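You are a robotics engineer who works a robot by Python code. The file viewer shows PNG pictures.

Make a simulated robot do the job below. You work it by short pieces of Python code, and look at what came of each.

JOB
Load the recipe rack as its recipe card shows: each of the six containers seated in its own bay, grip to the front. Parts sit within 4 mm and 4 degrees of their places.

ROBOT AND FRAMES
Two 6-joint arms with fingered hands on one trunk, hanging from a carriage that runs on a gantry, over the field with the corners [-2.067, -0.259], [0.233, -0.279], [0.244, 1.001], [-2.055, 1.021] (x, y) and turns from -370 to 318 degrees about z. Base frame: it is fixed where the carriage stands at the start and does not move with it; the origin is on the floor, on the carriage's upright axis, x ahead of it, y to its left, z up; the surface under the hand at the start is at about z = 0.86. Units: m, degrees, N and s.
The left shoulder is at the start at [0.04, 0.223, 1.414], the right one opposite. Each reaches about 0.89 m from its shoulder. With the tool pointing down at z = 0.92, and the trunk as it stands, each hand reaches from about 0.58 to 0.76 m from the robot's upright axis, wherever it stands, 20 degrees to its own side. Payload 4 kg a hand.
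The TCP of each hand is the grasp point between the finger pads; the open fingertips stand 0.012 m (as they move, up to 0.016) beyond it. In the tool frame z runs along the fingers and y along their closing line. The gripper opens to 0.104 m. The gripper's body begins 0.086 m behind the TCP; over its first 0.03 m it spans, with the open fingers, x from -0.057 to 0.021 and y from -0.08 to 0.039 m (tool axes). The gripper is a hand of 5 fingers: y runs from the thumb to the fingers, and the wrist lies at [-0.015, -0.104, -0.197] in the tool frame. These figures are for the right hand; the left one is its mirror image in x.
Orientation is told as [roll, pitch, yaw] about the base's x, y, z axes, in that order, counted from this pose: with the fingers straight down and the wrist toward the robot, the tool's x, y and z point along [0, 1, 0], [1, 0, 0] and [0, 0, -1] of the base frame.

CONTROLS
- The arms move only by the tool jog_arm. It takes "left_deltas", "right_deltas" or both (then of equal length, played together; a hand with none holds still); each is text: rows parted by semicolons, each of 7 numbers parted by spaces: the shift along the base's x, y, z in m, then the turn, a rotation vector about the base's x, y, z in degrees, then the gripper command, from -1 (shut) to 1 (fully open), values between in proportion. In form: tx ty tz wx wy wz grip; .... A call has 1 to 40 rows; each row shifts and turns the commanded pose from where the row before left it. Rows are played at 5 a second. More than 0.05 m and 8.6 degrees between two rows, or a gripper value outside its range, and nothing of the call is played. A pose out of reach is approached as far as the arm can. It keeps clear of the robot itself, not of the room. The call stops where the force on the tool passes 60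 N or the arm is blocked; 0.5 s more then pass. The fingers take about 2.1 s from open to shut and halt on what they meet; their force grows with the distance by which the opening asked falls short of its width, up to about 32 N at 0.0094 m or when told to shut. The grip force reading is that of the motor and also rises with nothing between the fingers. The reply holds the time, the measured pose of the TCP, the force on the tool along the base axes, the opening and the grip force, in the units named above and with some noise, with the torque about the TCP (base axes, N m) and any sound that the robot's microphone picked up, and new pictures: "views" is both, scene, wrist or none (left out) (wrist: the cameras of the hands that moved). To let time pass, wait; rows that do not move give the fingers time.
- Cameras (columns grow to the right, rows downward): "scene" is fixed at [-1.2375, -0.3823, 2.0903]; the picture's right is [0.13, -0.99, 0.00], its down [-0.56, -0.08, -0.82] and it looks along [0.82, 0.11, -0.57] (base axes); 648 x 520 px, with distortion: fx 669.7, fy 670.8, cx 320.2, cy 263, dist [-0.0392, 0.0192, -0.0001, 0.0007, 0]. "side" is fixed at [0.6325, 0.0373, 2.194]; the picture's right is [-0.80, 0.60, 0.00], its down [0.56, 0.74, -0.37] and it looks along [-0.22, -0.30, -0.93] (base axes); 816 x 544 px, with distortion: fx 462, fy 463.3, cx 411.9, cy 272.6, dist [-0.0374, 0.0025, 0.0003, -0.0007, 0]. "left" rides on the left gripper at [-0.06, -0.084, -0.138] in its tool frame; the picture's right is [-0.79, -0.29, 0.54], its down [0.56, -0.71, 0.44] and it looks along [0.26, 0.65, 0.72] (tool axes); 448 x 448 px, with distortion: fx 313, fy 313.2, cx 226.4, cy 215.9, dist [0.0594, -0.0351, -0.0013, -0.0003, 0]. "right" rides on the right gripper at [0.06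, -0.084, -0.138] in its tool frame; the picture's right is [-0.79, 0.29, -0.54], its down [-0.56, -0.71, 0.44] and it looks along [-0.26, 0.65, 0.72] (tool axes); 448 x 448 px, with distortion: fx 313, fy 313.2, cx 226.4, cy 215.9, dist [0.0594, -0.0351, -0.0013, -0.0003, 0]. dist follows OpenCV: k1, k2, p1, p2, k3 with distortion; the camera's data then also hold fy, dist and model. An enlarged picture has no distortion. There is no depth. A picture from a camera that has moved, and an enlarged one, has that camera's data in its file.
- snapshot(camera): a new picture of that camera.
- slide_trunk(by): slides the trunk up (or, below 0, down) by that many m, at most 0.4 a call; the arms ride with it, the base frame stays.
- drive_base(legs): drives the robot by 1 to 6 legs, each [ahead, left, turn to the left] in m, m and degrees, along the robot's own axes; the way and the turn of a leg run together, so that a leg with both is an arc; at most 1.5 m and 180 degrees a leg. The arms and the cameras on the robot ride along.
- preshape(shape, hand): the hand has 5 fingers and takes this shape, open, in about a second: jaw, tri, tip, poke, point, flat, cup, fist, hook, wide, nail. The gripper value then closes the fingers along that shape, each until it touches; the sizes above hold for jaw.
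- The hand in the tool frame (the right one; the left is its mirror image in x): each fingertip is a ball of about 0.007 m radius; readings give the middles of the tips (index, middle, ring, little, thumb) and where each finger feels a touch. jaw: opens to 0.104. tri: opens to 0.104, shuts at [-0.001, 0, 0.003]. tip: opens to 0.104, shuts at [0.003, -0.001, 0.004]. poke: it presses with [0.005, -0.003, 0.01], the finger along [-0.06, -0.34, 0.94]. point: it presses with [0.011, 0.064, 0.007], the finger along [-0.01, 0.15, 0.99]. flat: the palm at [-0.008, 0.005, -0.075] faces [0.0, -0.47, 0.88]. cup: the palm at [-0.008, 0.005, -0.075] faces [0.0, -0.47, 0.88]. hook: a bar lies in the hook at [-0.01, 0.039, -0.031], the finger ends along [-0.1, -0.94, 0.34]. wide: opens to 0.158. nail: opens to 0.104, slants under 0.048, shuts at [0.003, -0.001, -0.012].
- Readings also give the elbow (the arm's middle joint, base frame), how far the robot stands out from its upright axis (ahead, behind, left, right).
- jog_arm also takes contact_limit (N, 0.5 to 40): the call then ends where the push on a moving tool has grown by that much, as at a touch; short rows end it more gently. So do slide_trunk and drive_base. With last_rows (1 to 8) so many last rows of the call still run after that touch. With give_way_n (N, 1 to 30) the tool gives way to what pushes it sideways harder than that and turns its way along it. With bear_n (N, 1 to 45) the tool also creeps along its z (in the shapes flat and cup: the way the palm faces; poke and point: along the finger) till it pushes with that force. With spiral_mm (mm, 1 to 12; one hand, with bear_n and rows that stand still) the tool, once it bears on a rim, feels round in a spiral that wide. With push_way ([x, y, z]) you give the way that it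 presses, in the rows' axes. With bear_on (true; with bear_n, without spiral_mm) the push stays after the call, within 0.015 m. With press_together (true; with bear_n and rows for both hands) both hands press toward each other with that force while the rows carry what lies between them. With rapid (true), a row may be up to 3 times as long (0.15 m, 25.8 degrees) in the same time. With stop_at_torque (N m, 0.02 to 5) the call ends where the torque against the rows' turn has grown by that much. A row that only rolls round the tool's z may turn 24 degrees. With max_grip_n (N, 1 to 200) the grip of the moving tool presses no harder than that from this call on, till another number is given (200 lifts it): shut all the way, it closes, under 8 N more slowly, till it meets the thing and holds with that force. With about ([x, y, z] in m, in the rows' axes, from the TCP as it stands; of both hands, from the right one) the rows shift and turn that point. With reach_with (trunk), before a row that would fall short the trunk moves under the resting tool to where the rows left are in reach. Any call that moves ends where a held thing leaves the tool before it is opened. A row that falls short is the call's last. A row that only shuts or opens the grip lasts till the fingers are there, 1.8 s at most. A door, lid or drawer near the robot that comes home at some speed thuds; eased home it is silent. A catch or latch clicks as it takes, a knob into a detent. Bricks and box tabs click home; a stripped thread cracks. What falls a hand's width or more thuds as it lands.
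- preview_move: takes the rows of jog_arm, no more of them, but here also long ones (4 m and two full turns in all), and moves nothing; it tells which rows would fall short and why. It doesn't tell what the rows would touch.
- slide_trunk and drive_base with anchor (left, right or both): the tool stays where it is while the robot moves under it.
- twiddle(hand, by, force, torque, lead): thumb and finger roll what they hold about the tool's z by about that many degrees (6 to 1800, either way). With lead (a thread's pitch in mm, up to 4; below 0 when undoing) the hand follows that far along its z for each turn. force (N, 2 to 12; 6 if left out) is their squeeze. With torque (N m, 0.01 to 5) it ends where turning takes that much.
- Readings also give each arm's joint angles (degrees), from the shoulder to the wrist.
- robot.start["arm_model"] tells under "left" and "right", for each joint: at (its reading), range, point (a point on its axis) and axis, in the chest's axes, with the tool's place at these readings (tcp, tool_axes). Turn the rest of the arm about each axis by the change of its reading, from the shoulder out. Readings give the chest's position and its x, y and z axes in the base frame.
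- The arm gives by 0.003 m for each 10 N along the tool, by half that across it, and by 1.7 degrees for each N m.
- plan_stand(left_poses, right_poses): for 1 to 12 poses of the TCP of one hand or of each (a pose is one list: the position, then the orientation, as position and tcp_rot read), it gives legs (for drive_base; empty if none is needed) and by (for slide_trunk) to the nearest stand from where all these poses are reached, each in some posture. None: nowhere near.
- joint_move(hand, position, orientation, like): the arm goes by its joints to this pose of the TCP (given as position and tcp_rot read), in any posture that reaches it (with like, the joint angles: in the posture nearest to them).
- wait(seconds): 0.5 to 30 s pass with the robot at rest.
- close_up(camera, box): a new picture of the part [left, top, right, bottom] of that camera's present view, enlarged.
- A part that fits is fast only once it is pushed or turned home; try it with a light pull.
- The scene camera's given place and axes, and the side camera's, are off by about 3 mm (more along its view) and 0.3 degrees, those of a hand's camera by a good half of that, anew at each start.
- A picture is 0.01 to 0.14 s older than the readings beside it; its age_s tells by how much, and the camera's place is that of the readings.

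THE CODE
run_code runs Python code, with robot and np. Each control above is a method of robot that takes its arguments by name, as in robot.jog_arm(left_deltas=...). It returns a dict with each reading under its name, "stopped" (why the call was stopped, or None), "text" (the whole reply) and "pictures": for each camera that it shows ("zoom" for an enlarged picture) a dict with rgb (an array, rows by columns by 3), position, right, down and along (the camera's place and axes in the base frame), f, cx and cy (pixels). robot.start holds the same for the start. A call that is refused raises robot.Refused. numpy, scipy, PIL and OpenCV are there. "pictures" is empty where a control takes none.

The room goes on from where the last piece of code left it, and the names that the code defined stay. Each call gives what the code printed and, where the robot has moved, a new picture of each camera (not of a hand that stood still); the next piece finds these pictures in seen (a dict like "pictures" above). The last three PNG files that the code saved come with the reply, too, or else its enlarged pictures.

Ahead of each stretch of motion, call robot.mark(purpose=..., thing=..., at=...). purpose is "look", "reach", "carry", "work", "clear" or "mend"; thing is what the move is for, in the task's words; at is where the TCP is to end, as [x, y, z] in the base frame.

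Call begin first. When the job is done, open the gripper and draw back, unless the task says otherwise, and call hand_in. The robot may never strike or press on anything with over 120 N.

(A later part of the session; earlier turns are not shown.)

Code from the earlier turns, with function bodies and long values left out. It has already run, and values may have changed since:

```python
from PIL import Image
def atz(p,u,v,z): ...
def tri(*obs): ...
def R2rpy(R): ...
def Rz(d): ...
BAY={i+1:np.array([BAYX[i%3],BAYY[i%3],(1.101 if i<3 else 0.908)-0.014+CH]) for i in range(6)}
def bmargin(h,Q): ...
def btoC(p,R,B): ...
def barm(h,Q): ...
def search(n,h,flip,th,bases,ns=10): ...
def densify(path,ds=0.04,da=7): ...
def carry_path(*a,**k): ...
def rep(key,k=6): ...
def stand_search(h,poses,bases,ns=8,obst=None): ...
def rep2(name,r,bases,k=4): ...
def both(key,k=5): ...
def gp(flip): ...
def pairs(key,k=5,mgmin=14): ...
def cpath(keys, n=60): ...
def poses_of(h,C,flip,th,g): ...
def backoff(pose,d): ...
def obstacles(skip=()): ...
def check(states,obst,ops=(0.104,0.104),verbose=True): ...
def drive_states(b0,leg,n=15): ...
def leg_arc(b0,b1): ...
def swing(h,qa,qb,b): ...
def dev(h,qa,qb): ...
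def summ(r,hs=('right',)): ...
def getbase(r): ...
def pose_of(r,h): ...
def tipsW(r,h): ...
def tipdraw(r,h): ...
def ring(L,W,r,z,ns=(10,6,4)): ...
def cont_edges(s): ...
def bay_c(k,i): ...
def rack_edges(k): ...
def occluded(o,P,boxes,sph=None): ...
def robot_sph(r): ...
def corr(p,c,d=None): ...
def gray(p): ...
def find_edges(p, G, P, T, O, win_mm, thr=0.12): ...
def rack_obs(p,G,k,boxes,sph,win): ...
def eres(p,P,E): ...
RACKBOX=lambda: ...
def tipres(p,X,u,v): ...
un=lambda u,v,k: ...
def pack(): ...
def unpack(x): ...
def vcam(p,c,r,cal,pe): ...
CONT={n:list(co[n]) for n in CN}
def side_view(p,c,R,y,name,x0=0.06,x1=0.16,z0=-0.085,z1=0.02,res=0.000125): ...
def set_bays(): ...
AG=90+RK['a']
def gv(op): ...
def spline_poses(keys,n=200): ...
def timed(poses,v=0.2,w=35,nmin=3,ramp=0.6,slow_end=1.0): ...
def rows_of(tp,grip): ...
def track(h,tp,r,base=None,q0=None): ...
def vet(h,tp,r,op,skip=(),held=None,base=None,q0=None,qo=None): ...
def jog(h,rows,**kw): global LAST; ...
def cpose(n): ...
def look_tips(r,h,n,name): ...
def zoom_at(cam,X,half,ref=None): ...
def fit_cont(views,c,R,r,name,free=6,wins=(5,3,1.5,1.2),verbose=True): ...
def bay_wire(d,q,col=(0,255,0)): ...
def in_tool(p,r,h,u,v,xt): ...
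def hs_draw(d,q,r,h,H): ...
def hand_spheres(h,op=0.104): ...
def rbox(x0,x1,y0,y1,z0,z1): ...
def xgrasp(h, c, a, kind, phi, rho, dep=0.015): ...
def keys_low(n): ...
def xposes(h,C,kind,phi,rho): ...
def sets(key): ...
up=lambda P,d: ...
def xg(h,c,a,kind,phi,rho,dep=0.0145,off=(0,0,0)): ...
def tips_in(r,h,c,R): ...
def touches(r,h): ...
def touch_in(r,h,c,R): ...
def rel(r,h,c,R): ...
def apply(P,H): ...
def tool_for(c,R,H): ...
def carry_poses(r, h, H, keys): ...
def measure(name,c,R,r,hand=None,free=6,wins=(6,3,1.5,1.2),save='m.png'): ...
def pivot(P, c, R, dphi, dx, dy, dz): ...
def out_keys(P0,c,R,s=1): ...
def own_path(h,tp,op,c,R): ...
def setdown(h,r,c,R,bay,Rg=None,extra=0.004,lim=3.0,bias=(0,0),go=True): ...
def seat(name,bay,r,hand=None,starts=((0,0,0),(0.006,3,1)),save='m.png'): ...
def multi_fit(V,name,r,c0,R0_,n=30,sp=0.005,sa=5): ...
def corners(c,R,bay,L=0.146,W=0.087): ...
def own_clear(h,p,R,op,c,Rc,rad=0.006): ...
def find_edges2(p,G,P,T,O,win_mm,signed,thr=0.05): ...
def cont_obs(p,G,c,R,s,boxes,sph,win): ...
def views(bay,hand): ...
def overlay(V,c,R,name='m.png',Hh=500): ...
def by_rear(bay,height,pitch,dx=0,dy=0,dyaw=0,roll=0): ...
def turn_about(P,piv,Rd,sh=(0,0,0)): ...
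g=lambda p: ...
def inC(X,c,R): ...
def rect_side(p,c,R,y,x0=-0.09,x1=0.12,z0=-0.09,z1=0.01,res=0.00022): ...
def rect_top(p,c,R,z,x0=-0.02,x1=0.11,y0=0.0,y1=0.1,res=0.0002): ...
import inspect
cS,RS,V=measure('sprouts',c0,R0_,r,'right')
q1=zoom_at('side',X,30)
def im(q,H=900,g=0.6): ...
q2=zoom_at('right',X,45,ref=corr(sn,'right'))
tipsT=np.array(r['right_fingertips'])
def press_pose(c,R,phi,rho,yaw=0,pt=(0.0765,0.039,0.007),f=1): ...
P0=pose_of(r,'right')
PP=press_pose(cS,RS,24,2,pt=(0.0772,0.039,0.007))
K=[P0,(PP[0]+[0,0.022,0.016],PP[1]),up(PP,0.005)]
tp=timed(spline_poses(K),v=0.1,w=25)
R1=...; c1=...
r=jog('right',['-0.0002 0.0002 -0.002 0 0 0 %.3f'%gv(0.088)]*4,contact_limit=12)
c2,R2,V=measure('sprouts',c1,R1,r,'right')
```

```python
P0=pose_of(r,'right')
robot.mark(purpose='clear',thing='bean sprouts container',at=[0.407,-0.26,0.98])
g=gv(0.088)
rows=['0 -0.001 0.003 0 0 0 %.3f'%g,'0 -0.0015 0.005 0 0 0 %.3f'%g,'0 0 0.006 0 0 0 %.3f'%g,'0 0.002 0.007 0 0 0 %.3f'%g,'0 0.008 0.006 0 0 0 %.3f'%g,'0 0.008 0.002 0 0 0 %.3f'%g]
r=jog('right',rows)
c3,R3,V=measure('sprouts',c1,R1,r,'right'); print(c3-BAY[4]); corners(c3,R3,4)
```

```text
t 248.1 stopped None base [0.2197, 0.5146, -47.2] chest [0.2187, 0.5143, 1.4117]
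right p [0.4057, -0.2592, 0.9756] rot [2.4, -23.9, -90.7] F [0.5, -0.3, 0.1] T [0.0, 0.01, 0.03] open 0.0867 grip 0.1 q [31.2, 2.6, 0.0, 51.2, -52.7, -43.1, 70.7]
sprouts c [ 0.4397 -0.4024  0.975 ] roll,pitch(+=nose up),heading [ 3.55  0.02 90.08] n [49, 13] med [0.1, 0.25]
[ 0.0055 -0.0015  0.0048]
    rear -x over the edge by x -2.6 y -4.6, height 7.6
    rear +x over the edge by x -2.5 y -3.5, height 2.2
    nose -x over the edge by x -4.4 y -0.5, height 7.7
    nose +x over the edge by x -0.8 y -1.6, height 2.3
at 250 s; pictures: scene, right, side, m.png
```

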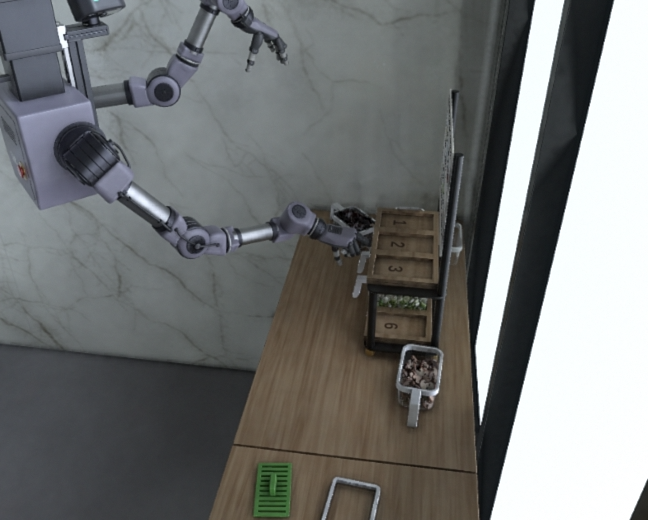

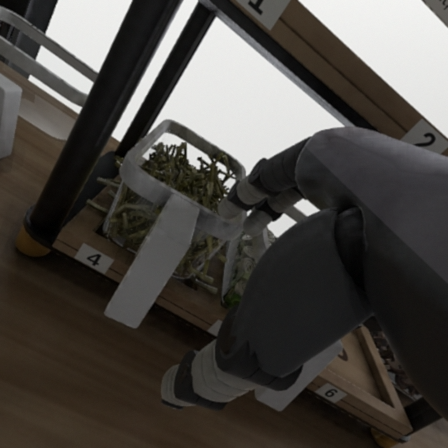

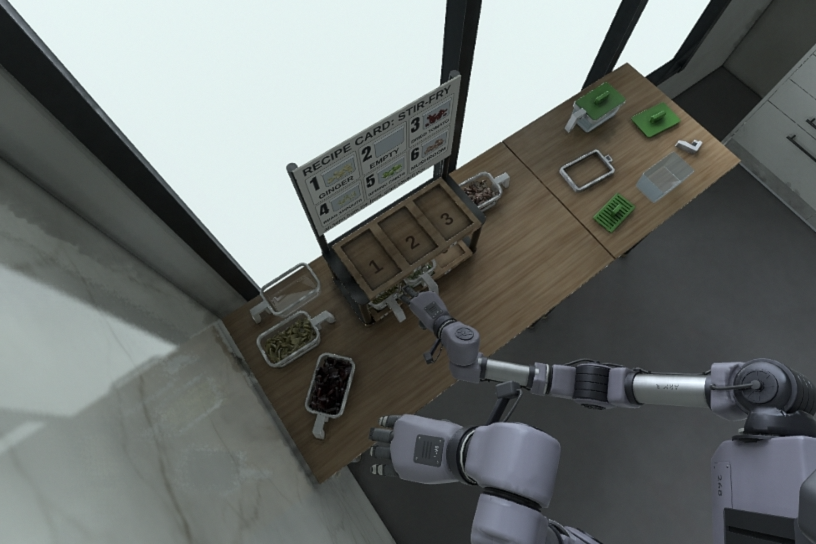

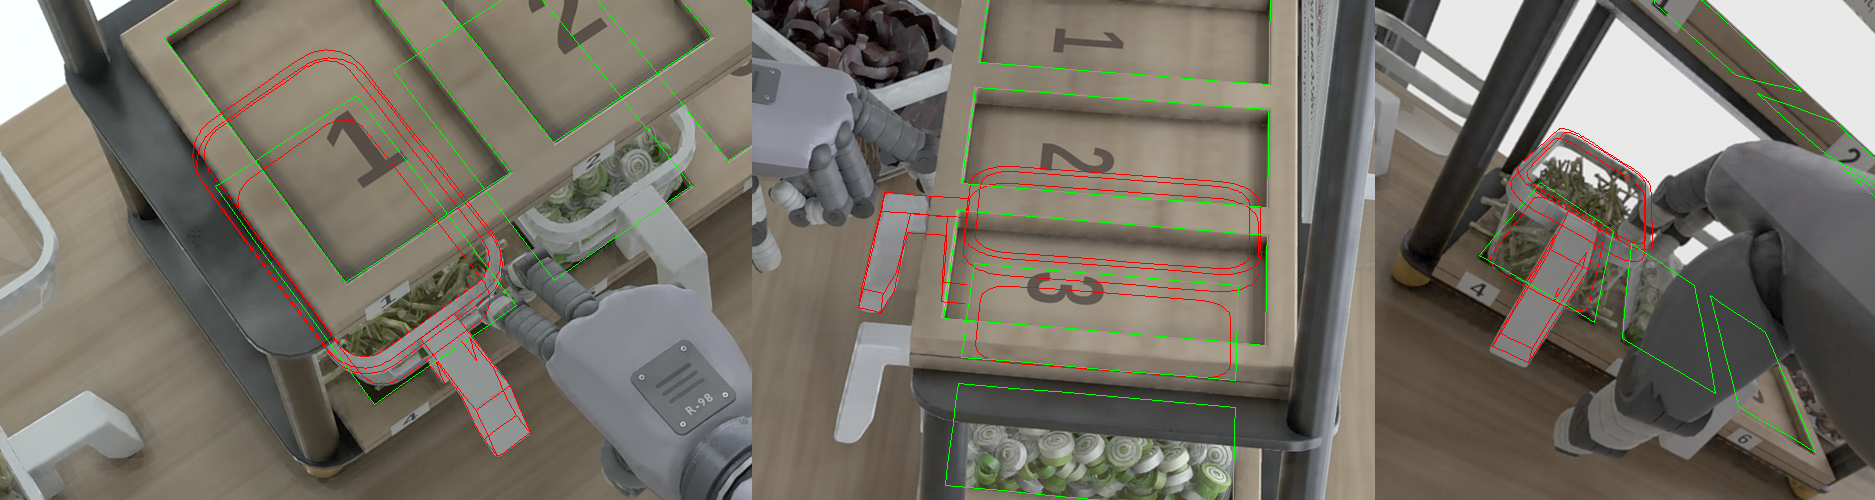

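```python
qA_side,qA_hand=q1,q2
sn=corr(robot.snapshot(camera='right')['pictures']['right'],'right')
X=c3+R3@np.array([0.06,0.04,-0.058])
qB=zoom_at('right',X,38,ref=sn)
X2=c3+R3@np.array([0.06,-0.035,-0.058])
qB2=zoom_at('right',X2,45,ref=sn)
Image.fromarray(np.hstack([im(qB2,900,0.5),im(qB,900,0.5)])).save('a.png')
```

```text
at 254 s; pictures: a.png
```

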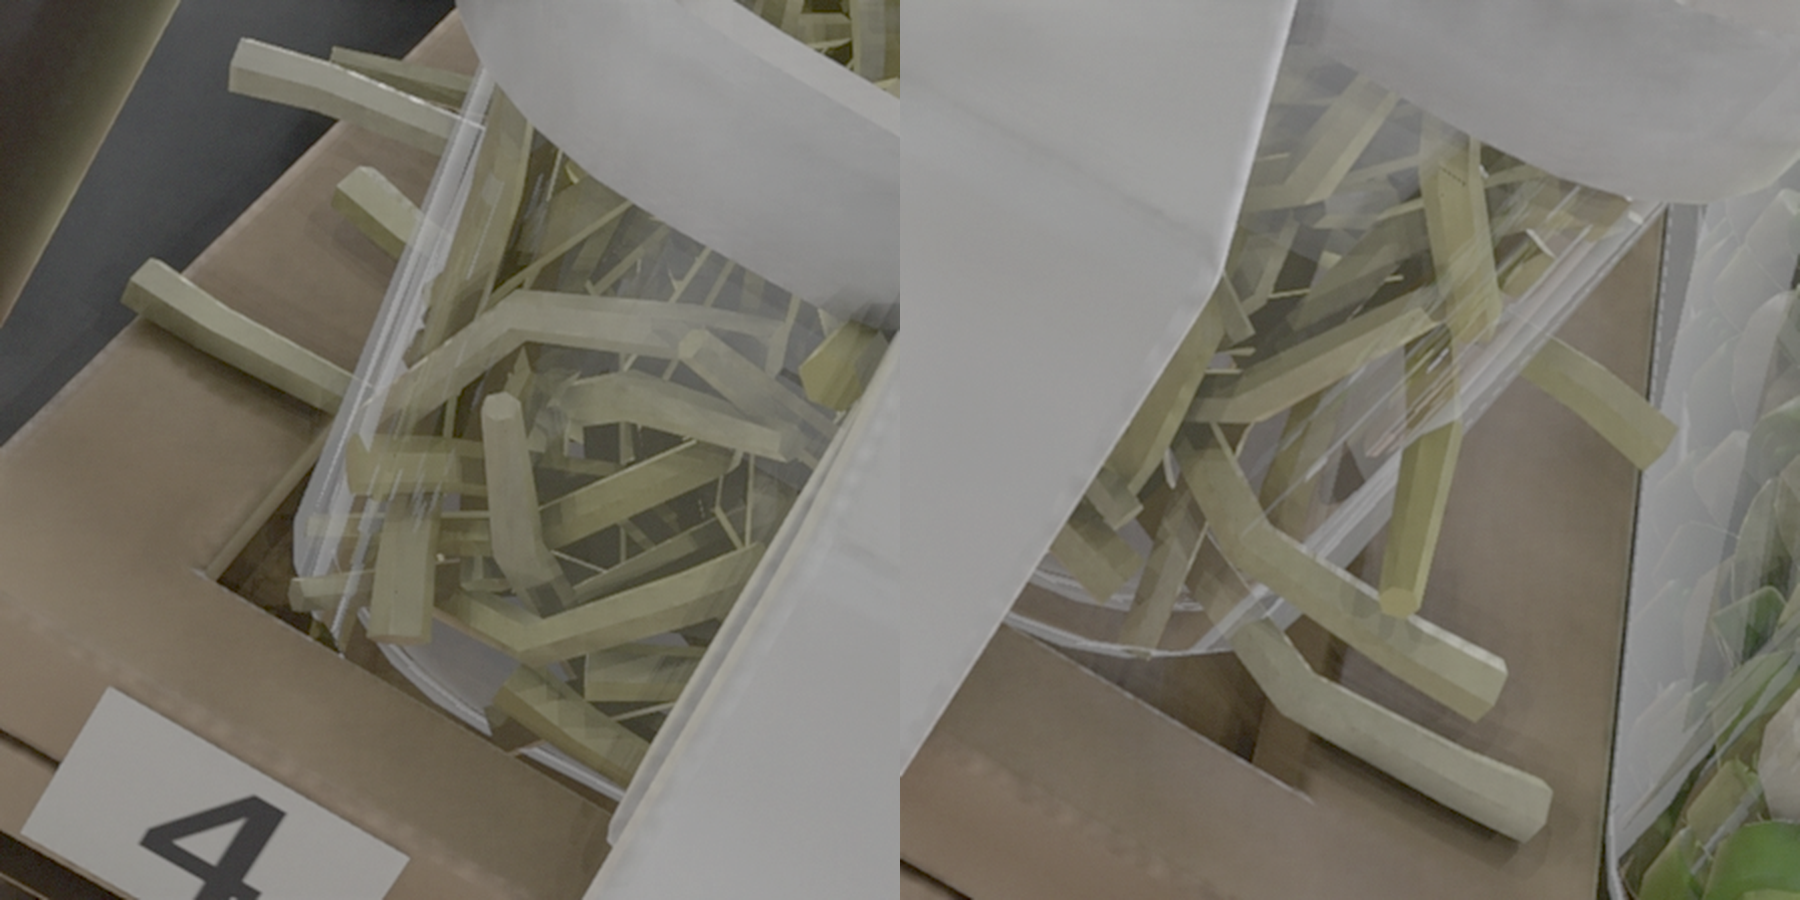

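```python
qC=zoom_at('right',X,38,ref=sn)
import time
t0=time.time()
qD=zoom_at('right',X,38,ref=sn)
import cv2
def gr(q): return cv2.GaussianBlur(cv2.cvtColor(q['rgb'],cv2.COLOR_RGB2GRAY).astype(np.float32),(0,0),1.2)
d1=np.abs(gr(qC)-gr(qB));d2=np.abs(gr(qC)-gr(qD))
print(d1.mean(),d2.mean(),d1.max(),d2.max())
A=np.hstack([np.clip(d1*20,0,255),np.clip(d2*20,0,255)]).astype(np.uint8)
Image.fromarray(A).resize((1600,800)).save('a.png')
Image.fromarray(np.hstack([im(qA_hand,900,0.5),im(qD,900,0.5)])).save('b.png')
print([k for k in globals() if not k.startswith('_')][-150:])
```

```text
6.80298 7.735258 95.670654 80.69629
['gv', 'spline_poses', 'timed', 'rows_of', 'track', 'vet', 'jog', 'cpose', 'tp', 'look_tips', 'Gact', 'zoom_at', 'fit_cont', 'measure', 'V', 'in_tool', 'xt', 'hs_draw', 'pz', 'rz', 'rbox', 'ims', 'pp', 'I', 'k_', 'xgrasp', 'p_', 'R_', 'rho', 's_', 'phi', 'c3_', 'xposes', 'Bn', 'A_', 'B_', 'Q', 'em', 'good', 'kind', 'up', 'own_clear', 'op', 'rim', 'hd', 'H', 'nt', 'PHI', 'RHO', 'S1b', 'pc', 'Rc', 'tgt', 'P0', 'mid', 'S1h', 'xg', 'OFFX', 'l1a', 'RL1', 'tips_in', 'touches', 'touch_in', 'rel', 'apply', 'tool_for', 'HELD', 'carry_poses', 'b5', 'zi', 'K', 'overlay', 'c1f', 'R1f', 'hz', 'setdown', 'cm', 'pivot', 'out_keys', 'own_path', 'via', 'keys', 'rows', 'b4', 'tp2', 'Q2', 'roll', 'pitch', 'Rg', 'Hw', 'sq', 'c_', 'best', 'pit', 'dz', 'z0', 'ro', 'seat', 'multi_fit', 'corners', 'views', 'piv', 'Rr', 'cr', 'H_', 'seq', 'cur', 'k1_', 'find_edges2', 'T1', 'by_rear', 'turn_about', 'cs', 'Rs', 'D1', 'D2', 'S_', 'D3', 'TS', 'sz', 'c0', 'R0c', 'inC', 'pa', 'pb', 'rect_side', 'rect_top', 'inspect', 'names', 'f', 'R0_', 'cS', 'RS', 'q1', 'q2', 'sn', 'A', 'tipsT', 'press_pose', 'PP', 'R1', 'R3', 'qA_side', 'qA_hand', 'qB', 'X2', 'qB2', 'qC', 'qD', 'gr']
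at 257 s; pictures: a.png, b.png
```

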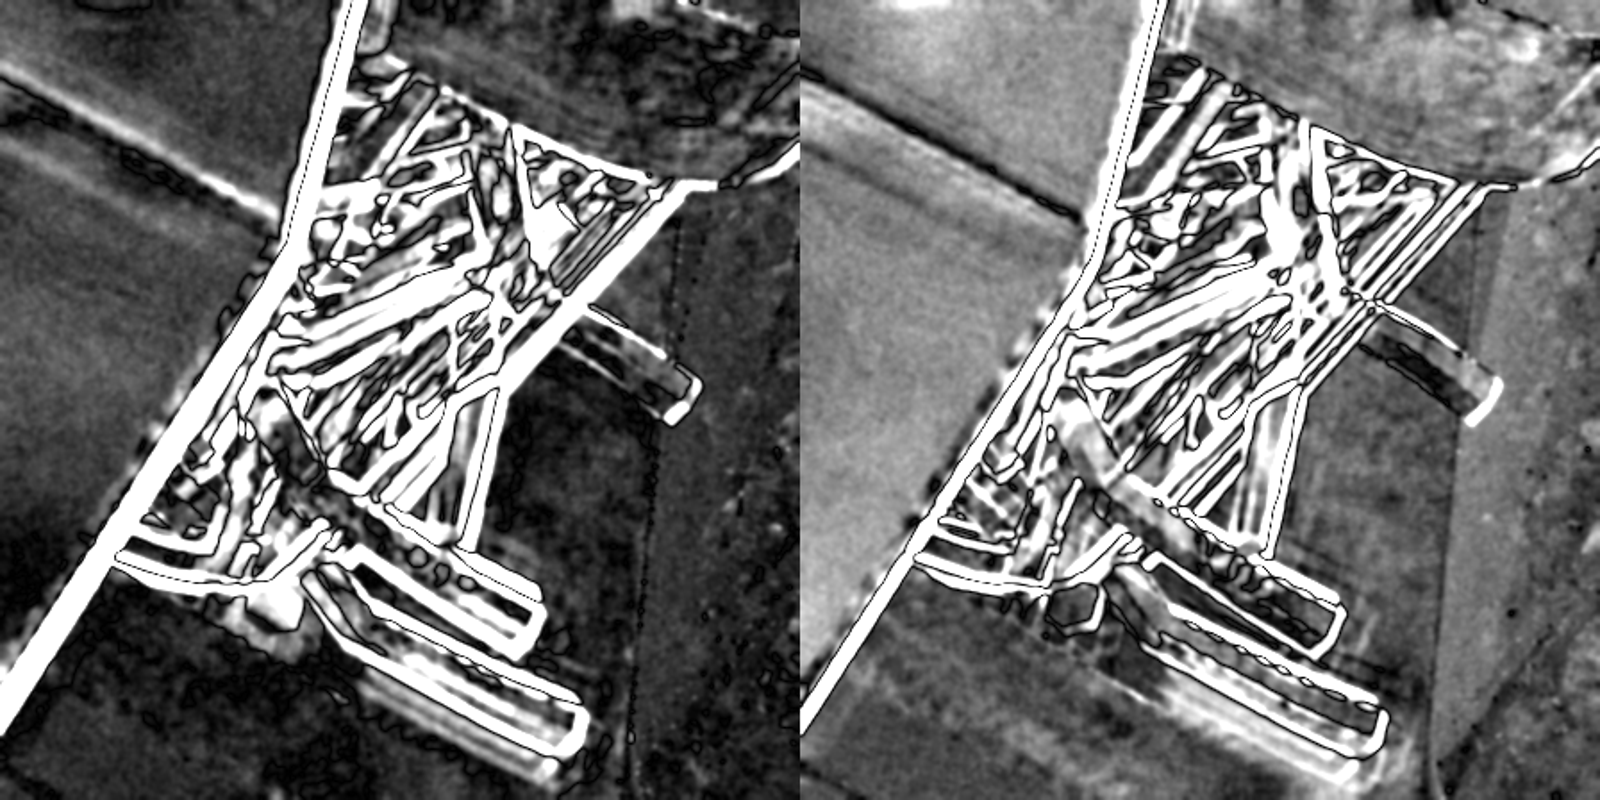

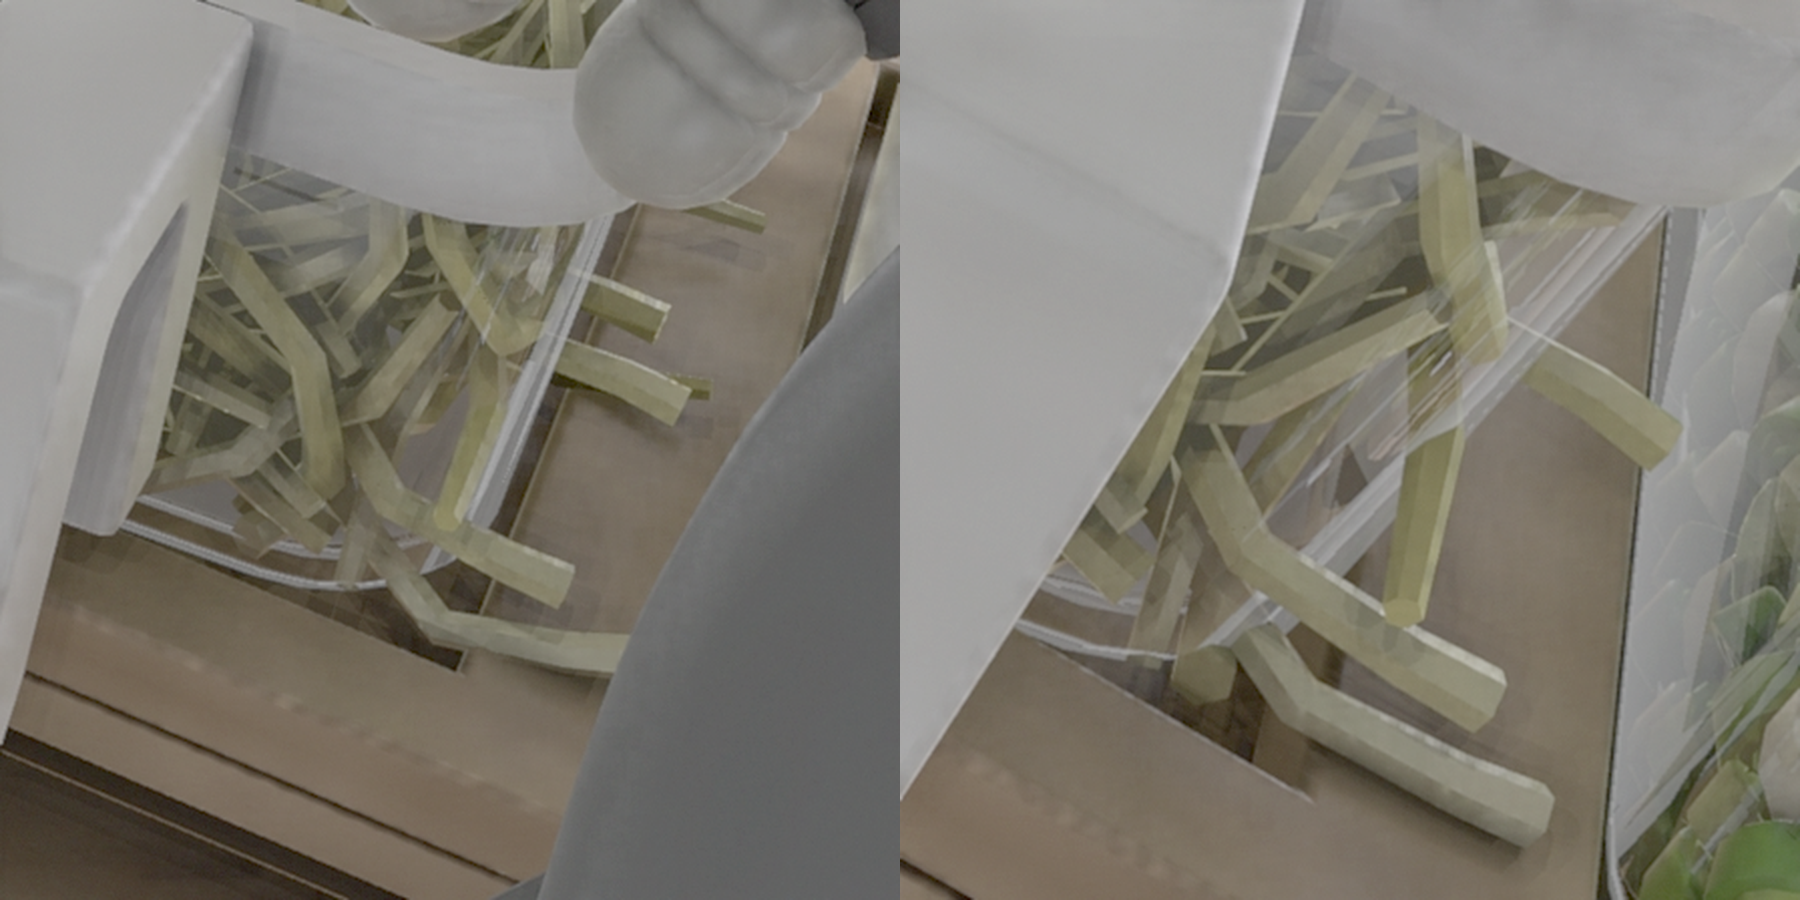

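```python
t0=time.time();SER=[]
Xm=c3+R3@np.array([0.068,0.043,-0.066])
for i in range(8):
    SER.append(zoom_at('right',Xm,38,ref=sn))
print(time.time()-t0)
ims=[im(q,480,0.5) for q in SER]
Image.fromarray(np.vstack([np.hstack(ims[:4]),np.hstack(ims[4:])])).save('a.png')
print({k:v for k,v in SER[0].items() if k!='rgb'})
```

```text
30.622546434402466
{'position': array([ 0.4639, -0.1254,  1.0686]), 'right': array([-0.8097, -0.0453,  0.5851]), 'down': array([-0.5351,  0.4663, -0.7044]), 'along': array([-0.241 , -0.8834, -0.4018]), 'f': 1850.4, 'cx': 397.2, 'cy': -129.9, 'age_s': 0.05}
at 264 s; pictures: a.png
```

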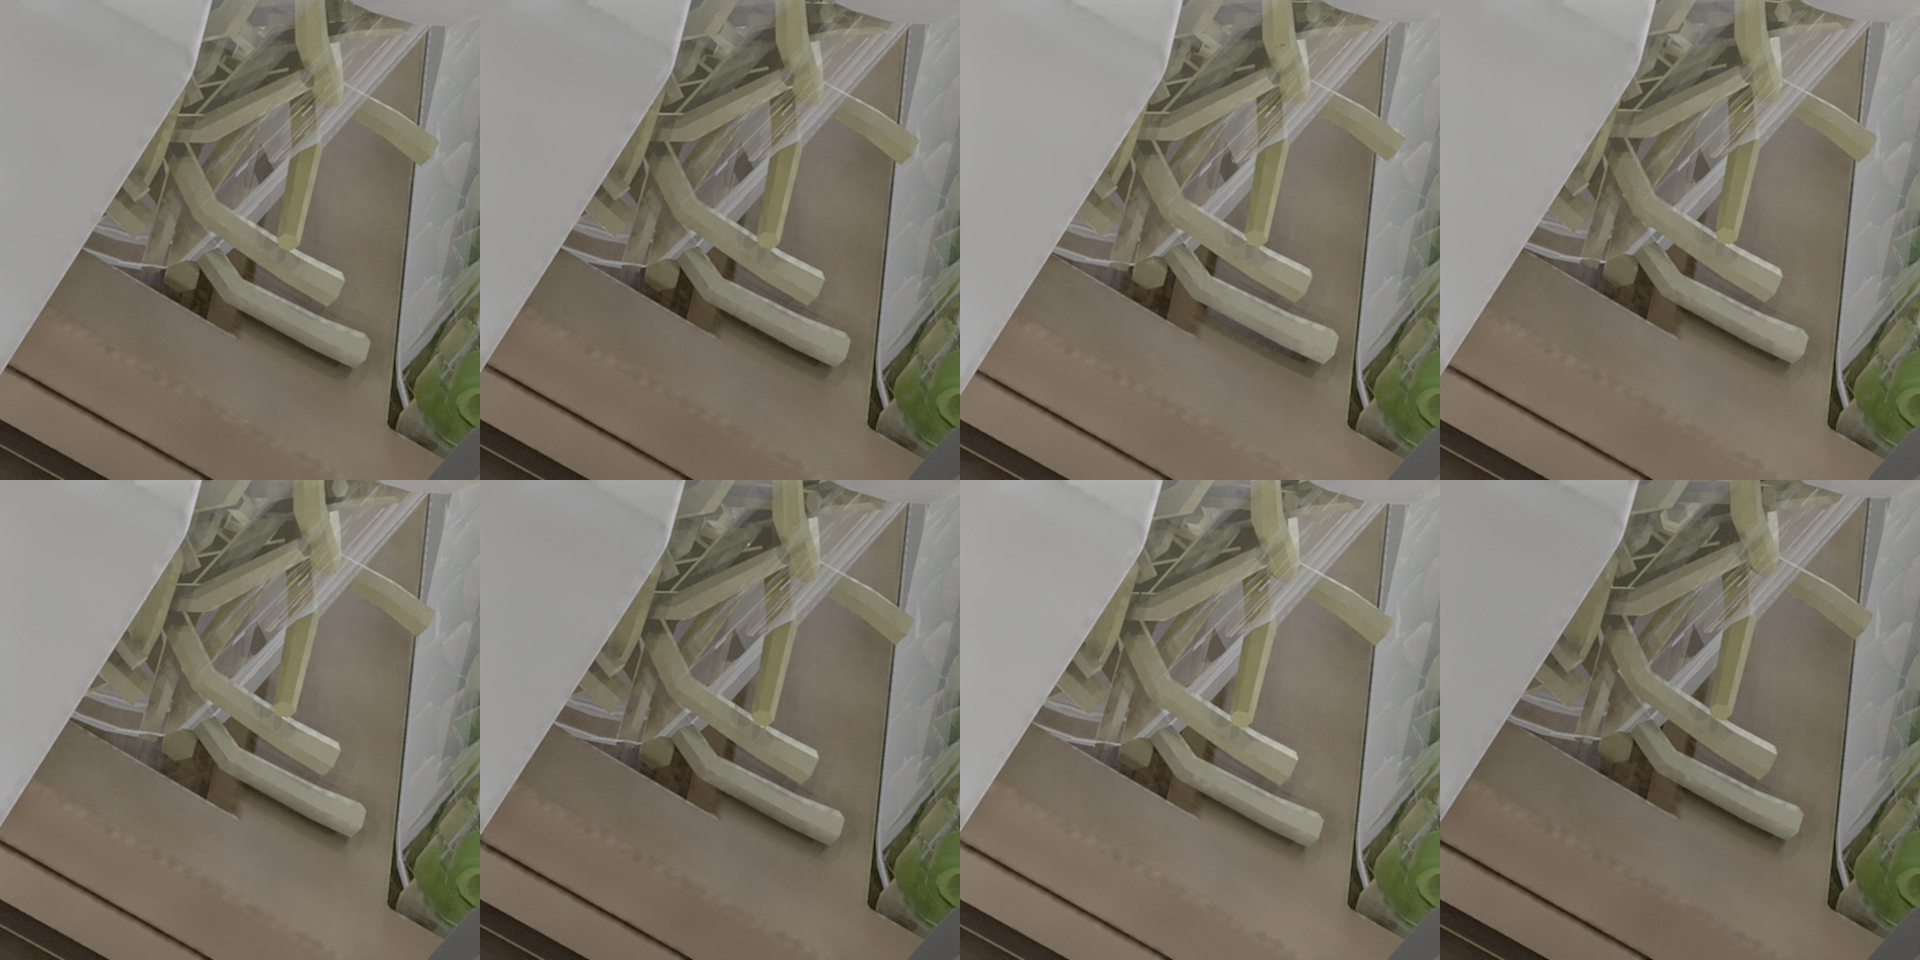

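```python
G=[gr(q) for q in SER]
k=448/480
pts={'lowend':(355,348),'lowbend':(222,293),'2ndend':(333,290),'2ndbend':(205,212),'new':(181,276),'vert':(287,241),'far':(425,150),'botedge':(125,256),'inner':(185,128),'bay':(236,335),'bay5':(390,425)}
for n,(u,v) in pts.items():
    u=int(u*k);v=int(v*k);w=13;T=G[0][v-w:v+w+1,u-w:u+w+1];o=[]
    for g_ in G[1:]:
        s=14;v0=max(0,v-w-s);u0=max(0,u-w-s)
        M=cv2.matchTemplate(g_[v0:v+w+s+1,u0:u+w+s+1],T,cv2.TM_CCOEFF_NORMED);j=np.unravel_index(M.argmax(),M.shape)
        o.append((int(j[1]+u0+w-u),int(j[0]+v0+w-v)))
    print(n.ljust(8),o)
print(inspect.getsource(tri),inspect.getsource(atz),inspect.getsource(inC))
kk=448/900
def T2(a,d): 
    return tri([qA_hand,qD],[np.array(a)*kk,(np.array(d)-[900,0])*kk])
for n,a,d in [('lowbend',(440,628),(1305,705)),('2ndend',(566,585),(1495,700)),('2ndbend',(392,500),(1245,555)),('vert',(447,520),(1403,610)),('baycorner',(460,672),(1310,800))]:
    try:
        X_=T2(a,d);print(n,X_)
    except Exception as e: print(e)
```

```text
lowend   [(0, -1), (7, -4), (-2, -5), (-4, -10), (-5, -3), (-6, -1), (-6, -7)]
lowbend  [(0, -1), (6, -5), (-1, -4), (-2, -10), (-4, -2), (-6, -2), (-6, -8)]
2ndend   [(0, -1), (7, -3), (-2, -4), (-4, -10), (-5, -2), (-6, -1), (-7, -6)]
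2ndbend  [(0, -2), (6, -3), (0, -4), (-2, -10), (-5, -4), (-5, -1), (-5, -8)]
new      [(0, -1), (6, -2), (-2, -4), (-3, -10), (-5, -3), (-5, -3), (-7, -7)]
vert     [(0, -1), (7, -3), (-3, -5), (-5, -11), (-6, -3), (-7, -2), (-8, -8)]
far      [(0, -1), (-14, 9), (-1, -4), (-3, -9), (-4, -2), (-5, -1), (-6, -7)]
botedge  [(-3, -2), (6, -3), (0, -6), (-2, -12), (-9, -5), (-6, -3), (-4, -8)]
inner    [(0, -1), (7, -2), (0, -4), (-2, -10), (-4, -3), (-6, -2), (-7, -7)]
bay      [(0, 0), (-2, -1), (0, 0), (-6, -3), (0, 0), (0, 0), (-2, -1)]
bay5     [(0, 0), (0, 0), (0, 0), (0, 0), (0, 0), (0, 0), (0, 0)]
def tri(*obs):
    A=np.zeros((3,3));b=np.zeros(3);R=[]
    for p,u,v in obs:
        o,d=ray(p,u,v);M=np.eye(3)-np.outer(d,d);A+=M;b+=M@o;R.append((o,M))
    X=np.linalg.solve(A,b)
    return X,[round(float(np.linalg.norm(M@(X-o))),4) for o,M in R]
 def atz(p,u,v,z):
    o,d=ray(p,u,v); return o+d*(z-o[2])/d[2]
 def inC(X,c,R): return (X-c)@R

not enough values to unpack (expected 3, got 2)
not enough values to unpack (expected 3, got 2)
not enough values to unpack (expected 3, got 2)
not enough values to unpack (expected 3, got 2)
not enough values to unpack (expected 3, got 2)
at 264 s; pictures: none, as the robot has not moved
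```

```python
def walk(n,v,d=0):
    if isinstance(v,dict) and 'rgb' in v:
        print(n,v['rgb'].shape,np.round(v['position'],3),round(float(v['f'])))
    elif isinstance(v,dict) and d<2:
        for k_,w in list(v.items())[:40]: walk(n+'[%r]'%(k_,),w,d+1)
    elif isinstance(v,(list,tuple)) and d<2 and len(v)<20:
        for i,w in enumerate(v): walk(n+'[%d]'%i,w,d+1)
for n,v in list(globals().items()):
    if not n.startswith('_') and n not in('SER',): walk(n,v)
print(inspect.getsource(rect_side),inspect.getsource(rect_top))
kk=448/900
for n,a,d in [('lowbend',(440,628),(1305,705)),('2ndend',(566,585),(1495,700)),('2ndbend',(392,500),(1245,555)),('vert',(447,520),(1403,610)),('baycorner',(460,672),(1310,800))]:
    X_,e=tri((qA_hand,*(np.array(a)*kk)),(qD,*((np.array(d)-[900,0])*kk)));print(n,X_,inC(X_,c3,R3),e)
```

```text
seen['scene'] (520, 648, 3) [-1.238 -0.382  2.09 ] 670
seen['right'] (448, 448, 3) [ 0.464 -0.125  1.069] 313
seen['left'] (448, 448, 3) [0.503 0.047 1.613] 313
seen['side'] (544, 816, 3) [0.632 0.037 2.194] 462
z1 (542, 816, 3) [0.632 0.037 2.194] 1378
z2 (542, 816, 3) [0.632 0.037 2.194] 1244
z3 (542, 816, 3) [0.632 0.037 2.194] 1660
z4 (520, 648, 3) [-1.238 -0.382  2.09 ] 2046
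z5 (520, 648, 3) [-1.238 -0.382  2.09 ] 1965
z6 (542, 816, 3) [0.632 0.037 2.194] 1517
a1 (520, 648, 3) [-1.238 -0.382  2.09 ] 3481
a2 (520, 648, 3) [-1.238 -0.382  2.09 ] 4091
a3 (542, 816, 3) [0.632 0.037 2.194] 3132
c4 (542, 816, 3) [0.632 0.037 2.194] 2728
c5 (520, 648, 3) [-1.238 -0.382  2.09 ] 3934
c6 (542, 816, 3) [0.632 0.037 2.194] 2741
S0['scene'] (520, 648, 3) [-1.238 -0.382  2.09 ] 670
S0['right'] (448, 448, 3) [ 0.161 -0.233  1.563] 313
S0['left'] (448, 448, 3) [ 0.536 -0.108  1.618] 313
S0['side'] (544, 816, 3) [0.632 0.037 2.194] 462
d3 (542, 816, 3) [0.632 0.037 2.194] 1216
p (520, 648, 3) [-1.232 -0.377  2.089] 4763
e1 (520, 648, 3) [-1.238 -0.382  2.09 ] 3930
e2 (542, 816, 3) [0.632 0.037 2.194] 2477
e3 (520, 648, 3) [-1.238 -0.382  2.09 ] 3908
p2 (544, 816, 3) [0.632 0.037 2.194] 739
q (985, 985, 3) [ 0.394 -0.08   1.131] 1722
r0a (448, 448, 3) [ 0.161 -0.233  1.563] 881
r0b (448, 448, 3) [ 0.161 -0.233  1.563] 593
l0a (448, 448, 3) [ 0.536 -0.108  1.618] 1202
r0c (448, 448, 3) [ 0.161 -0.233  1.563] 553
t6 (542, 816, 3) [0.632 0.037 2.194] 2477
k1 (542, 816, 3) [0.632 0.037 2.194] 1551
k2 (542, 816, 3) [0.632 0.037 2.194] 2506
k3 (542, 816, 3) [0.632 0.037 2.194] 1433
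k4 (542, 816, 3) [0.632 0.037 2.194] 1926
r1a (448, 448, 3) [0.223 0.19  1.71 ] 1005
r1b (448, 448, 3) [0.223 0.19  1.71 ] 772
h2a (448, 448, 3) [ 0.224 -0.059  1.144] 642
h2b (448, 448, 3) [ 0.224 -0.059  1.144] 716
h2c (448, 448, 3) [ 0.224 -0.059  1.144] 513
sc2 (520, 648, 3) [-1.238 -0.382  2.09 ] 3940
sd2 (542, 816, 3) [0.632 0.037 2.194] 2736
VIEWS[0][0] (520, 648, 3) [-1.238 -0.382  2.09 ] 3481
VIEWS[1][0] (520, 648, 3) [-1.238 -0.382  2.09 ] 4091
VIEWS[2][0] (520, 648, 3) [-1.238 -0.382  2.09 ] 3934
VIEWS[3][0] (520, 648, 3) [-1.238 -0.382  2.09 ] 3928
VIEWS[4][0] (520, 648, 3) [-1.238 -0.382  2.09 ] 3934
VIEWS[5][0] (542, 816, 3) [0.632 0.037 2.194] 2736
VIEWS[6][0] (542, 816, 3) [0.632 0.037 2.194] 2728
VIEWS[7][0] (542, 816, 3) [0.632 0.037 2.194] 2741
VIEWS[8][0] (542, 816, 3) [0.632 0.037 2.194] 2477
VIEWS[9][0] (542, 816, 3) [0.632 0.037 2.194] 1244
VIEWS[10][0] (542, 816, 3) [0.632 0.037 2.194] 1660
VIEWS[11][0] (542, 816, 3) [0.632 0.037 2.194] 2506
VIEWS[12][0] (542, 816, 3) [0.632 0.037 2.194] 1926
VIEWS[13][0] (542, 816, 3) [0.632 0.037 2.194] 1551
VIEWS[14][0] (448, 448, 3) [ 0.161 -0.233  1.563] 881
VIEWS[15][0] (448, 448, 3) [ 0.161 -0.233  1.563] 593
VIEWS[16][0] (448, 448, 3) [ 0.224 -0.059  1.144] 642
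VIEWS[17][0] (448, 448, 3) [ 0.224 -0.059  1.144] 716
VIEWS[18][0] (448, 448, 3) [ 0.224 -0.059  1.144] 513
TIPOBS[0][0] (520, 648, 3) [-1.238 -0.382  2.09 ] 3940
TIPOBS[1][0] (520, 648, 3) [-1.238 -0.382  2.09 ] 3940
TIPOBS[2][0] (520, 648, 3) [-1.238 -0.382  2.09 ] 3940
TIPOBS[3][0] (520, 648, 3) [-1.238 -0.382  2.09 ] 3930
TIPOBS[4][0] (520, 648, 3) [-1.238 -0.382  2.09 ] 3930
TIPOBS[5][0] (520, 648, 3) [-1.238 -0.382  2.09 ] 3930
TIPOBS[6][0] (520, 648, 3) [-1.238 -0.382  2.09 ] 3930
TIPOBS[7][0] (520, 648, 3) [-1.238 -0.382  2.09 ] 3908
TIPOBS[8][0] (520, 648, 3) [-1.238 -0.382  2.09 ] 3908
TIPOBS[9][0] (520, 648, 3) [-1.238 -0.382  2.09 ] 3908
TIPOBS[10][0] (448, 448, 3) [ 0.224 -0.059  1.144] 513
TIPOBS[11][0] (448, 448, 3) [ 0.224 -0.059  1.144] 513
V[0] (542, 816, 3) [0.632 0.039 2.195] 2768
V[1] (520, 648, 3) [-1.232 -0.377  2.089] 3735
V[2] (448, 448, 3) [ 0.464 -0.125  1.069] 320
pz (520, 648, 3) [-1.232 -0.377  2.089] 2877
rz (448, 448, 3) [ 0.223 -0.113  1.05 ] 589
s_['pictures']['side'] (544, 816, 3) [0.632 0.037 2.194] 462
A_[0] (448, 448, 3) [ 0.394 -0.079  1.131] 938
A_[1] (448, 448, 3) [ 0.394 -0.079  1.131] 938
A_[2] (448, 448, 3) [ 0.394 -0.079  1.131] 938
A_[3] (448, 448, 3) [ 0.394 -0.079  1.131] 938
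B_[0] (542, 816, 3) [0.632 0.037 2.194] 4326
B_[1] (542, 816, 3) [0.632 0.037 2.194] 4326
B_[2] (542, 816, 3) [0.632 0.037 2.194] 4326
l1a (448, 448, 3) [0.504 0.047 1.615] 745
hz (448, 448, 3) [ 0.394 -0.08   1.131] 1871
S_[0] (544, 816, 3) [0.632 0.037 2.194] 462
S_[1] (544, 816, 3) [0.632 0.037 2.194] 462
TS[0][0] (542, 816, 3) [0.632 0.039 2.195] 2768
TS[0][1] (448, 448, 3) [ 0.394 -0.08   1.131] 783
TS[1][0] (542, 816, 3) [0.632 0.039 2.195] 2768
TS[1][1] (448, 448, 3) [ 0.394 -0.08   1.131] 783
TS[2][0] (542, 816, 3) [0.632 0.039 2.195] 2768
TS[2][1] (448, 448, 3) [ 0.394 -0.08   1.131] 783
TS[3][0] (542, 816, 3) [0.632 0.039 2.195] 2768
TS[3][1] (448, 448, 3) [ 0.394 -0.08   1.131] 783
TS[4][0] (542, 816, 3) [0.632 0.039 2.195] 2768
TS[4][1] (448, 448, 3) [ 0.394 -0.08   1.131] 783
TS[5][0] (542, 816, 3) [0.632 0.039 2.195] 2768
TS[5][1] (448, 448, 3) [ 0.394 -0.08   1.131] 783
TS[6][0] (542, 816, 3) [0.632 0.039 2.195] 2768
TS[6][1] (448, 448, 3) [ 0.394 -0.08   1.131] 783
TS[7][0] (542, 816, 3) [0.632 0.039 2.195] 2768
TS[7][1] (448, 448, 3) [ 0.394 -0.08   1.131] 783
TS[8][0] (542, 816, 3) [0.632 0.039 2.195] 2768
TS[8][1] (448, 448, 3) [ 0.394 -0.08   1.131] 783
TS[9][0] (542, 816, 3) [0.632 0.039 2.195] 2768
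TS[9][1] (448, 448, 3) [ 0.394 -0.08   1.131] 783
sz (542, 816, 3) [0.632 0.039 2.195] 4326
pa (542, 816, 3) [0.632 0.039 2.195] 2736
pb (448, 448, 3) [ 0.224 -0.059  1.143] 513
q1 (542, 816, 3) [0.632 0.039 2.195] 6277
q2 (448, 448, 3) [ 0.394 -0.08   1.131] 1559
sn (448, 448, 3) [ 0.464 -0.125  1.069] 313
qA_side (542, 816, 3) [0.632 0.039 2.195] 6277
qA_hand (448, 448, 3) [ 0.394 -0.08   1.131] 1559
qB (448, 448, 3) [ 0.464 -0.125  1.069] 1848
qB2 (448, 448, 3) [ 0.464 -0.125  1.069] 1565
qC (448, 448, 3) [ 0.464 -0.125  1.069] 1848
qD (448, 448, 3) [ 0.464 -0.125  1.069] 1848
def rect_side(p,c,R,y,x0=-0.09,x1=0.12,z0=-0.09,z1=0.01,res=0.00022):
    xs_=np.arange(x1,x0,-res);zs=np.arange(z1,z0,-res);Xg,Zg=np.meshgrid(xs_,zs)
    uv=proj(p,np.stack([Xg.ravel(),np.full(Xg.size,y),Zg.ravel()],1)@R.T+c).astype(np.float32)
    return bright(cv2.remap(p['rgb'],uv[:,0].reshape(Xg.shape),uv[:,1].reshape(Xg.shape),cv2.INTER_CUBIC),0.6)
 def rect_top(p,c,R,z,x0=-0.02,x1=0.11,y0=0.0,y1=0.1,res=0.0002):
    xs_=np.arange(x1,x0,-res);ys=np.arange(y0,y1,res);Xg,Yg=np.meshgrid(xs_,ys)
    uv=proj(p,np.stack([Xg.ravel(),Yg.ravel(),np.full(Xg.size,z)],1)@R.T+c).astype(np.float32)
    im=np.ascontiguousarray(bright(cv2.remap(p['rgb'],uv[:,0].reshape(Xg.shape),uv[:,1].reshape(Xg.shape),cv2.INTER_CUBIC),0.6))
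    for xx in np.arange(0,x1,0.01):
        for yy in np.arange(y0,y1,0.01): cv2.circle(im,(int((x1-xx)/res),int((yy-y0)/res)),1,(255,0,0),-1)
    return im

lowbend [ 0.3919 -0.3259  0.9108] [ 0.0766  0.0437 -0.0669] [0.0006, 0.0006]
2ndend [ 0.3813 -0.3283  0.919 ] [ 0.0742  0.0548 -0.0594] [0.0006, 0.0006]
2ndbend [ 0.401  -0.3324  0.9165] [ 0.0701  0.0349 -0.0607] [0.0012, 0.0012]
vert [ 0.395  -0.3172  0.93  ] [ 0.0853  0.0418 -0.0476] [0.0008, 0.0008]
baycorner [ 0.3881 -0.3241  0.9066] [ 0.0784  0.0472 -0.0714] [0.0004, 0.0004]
at 264 s; pictures: none, as the robot has not moved
```

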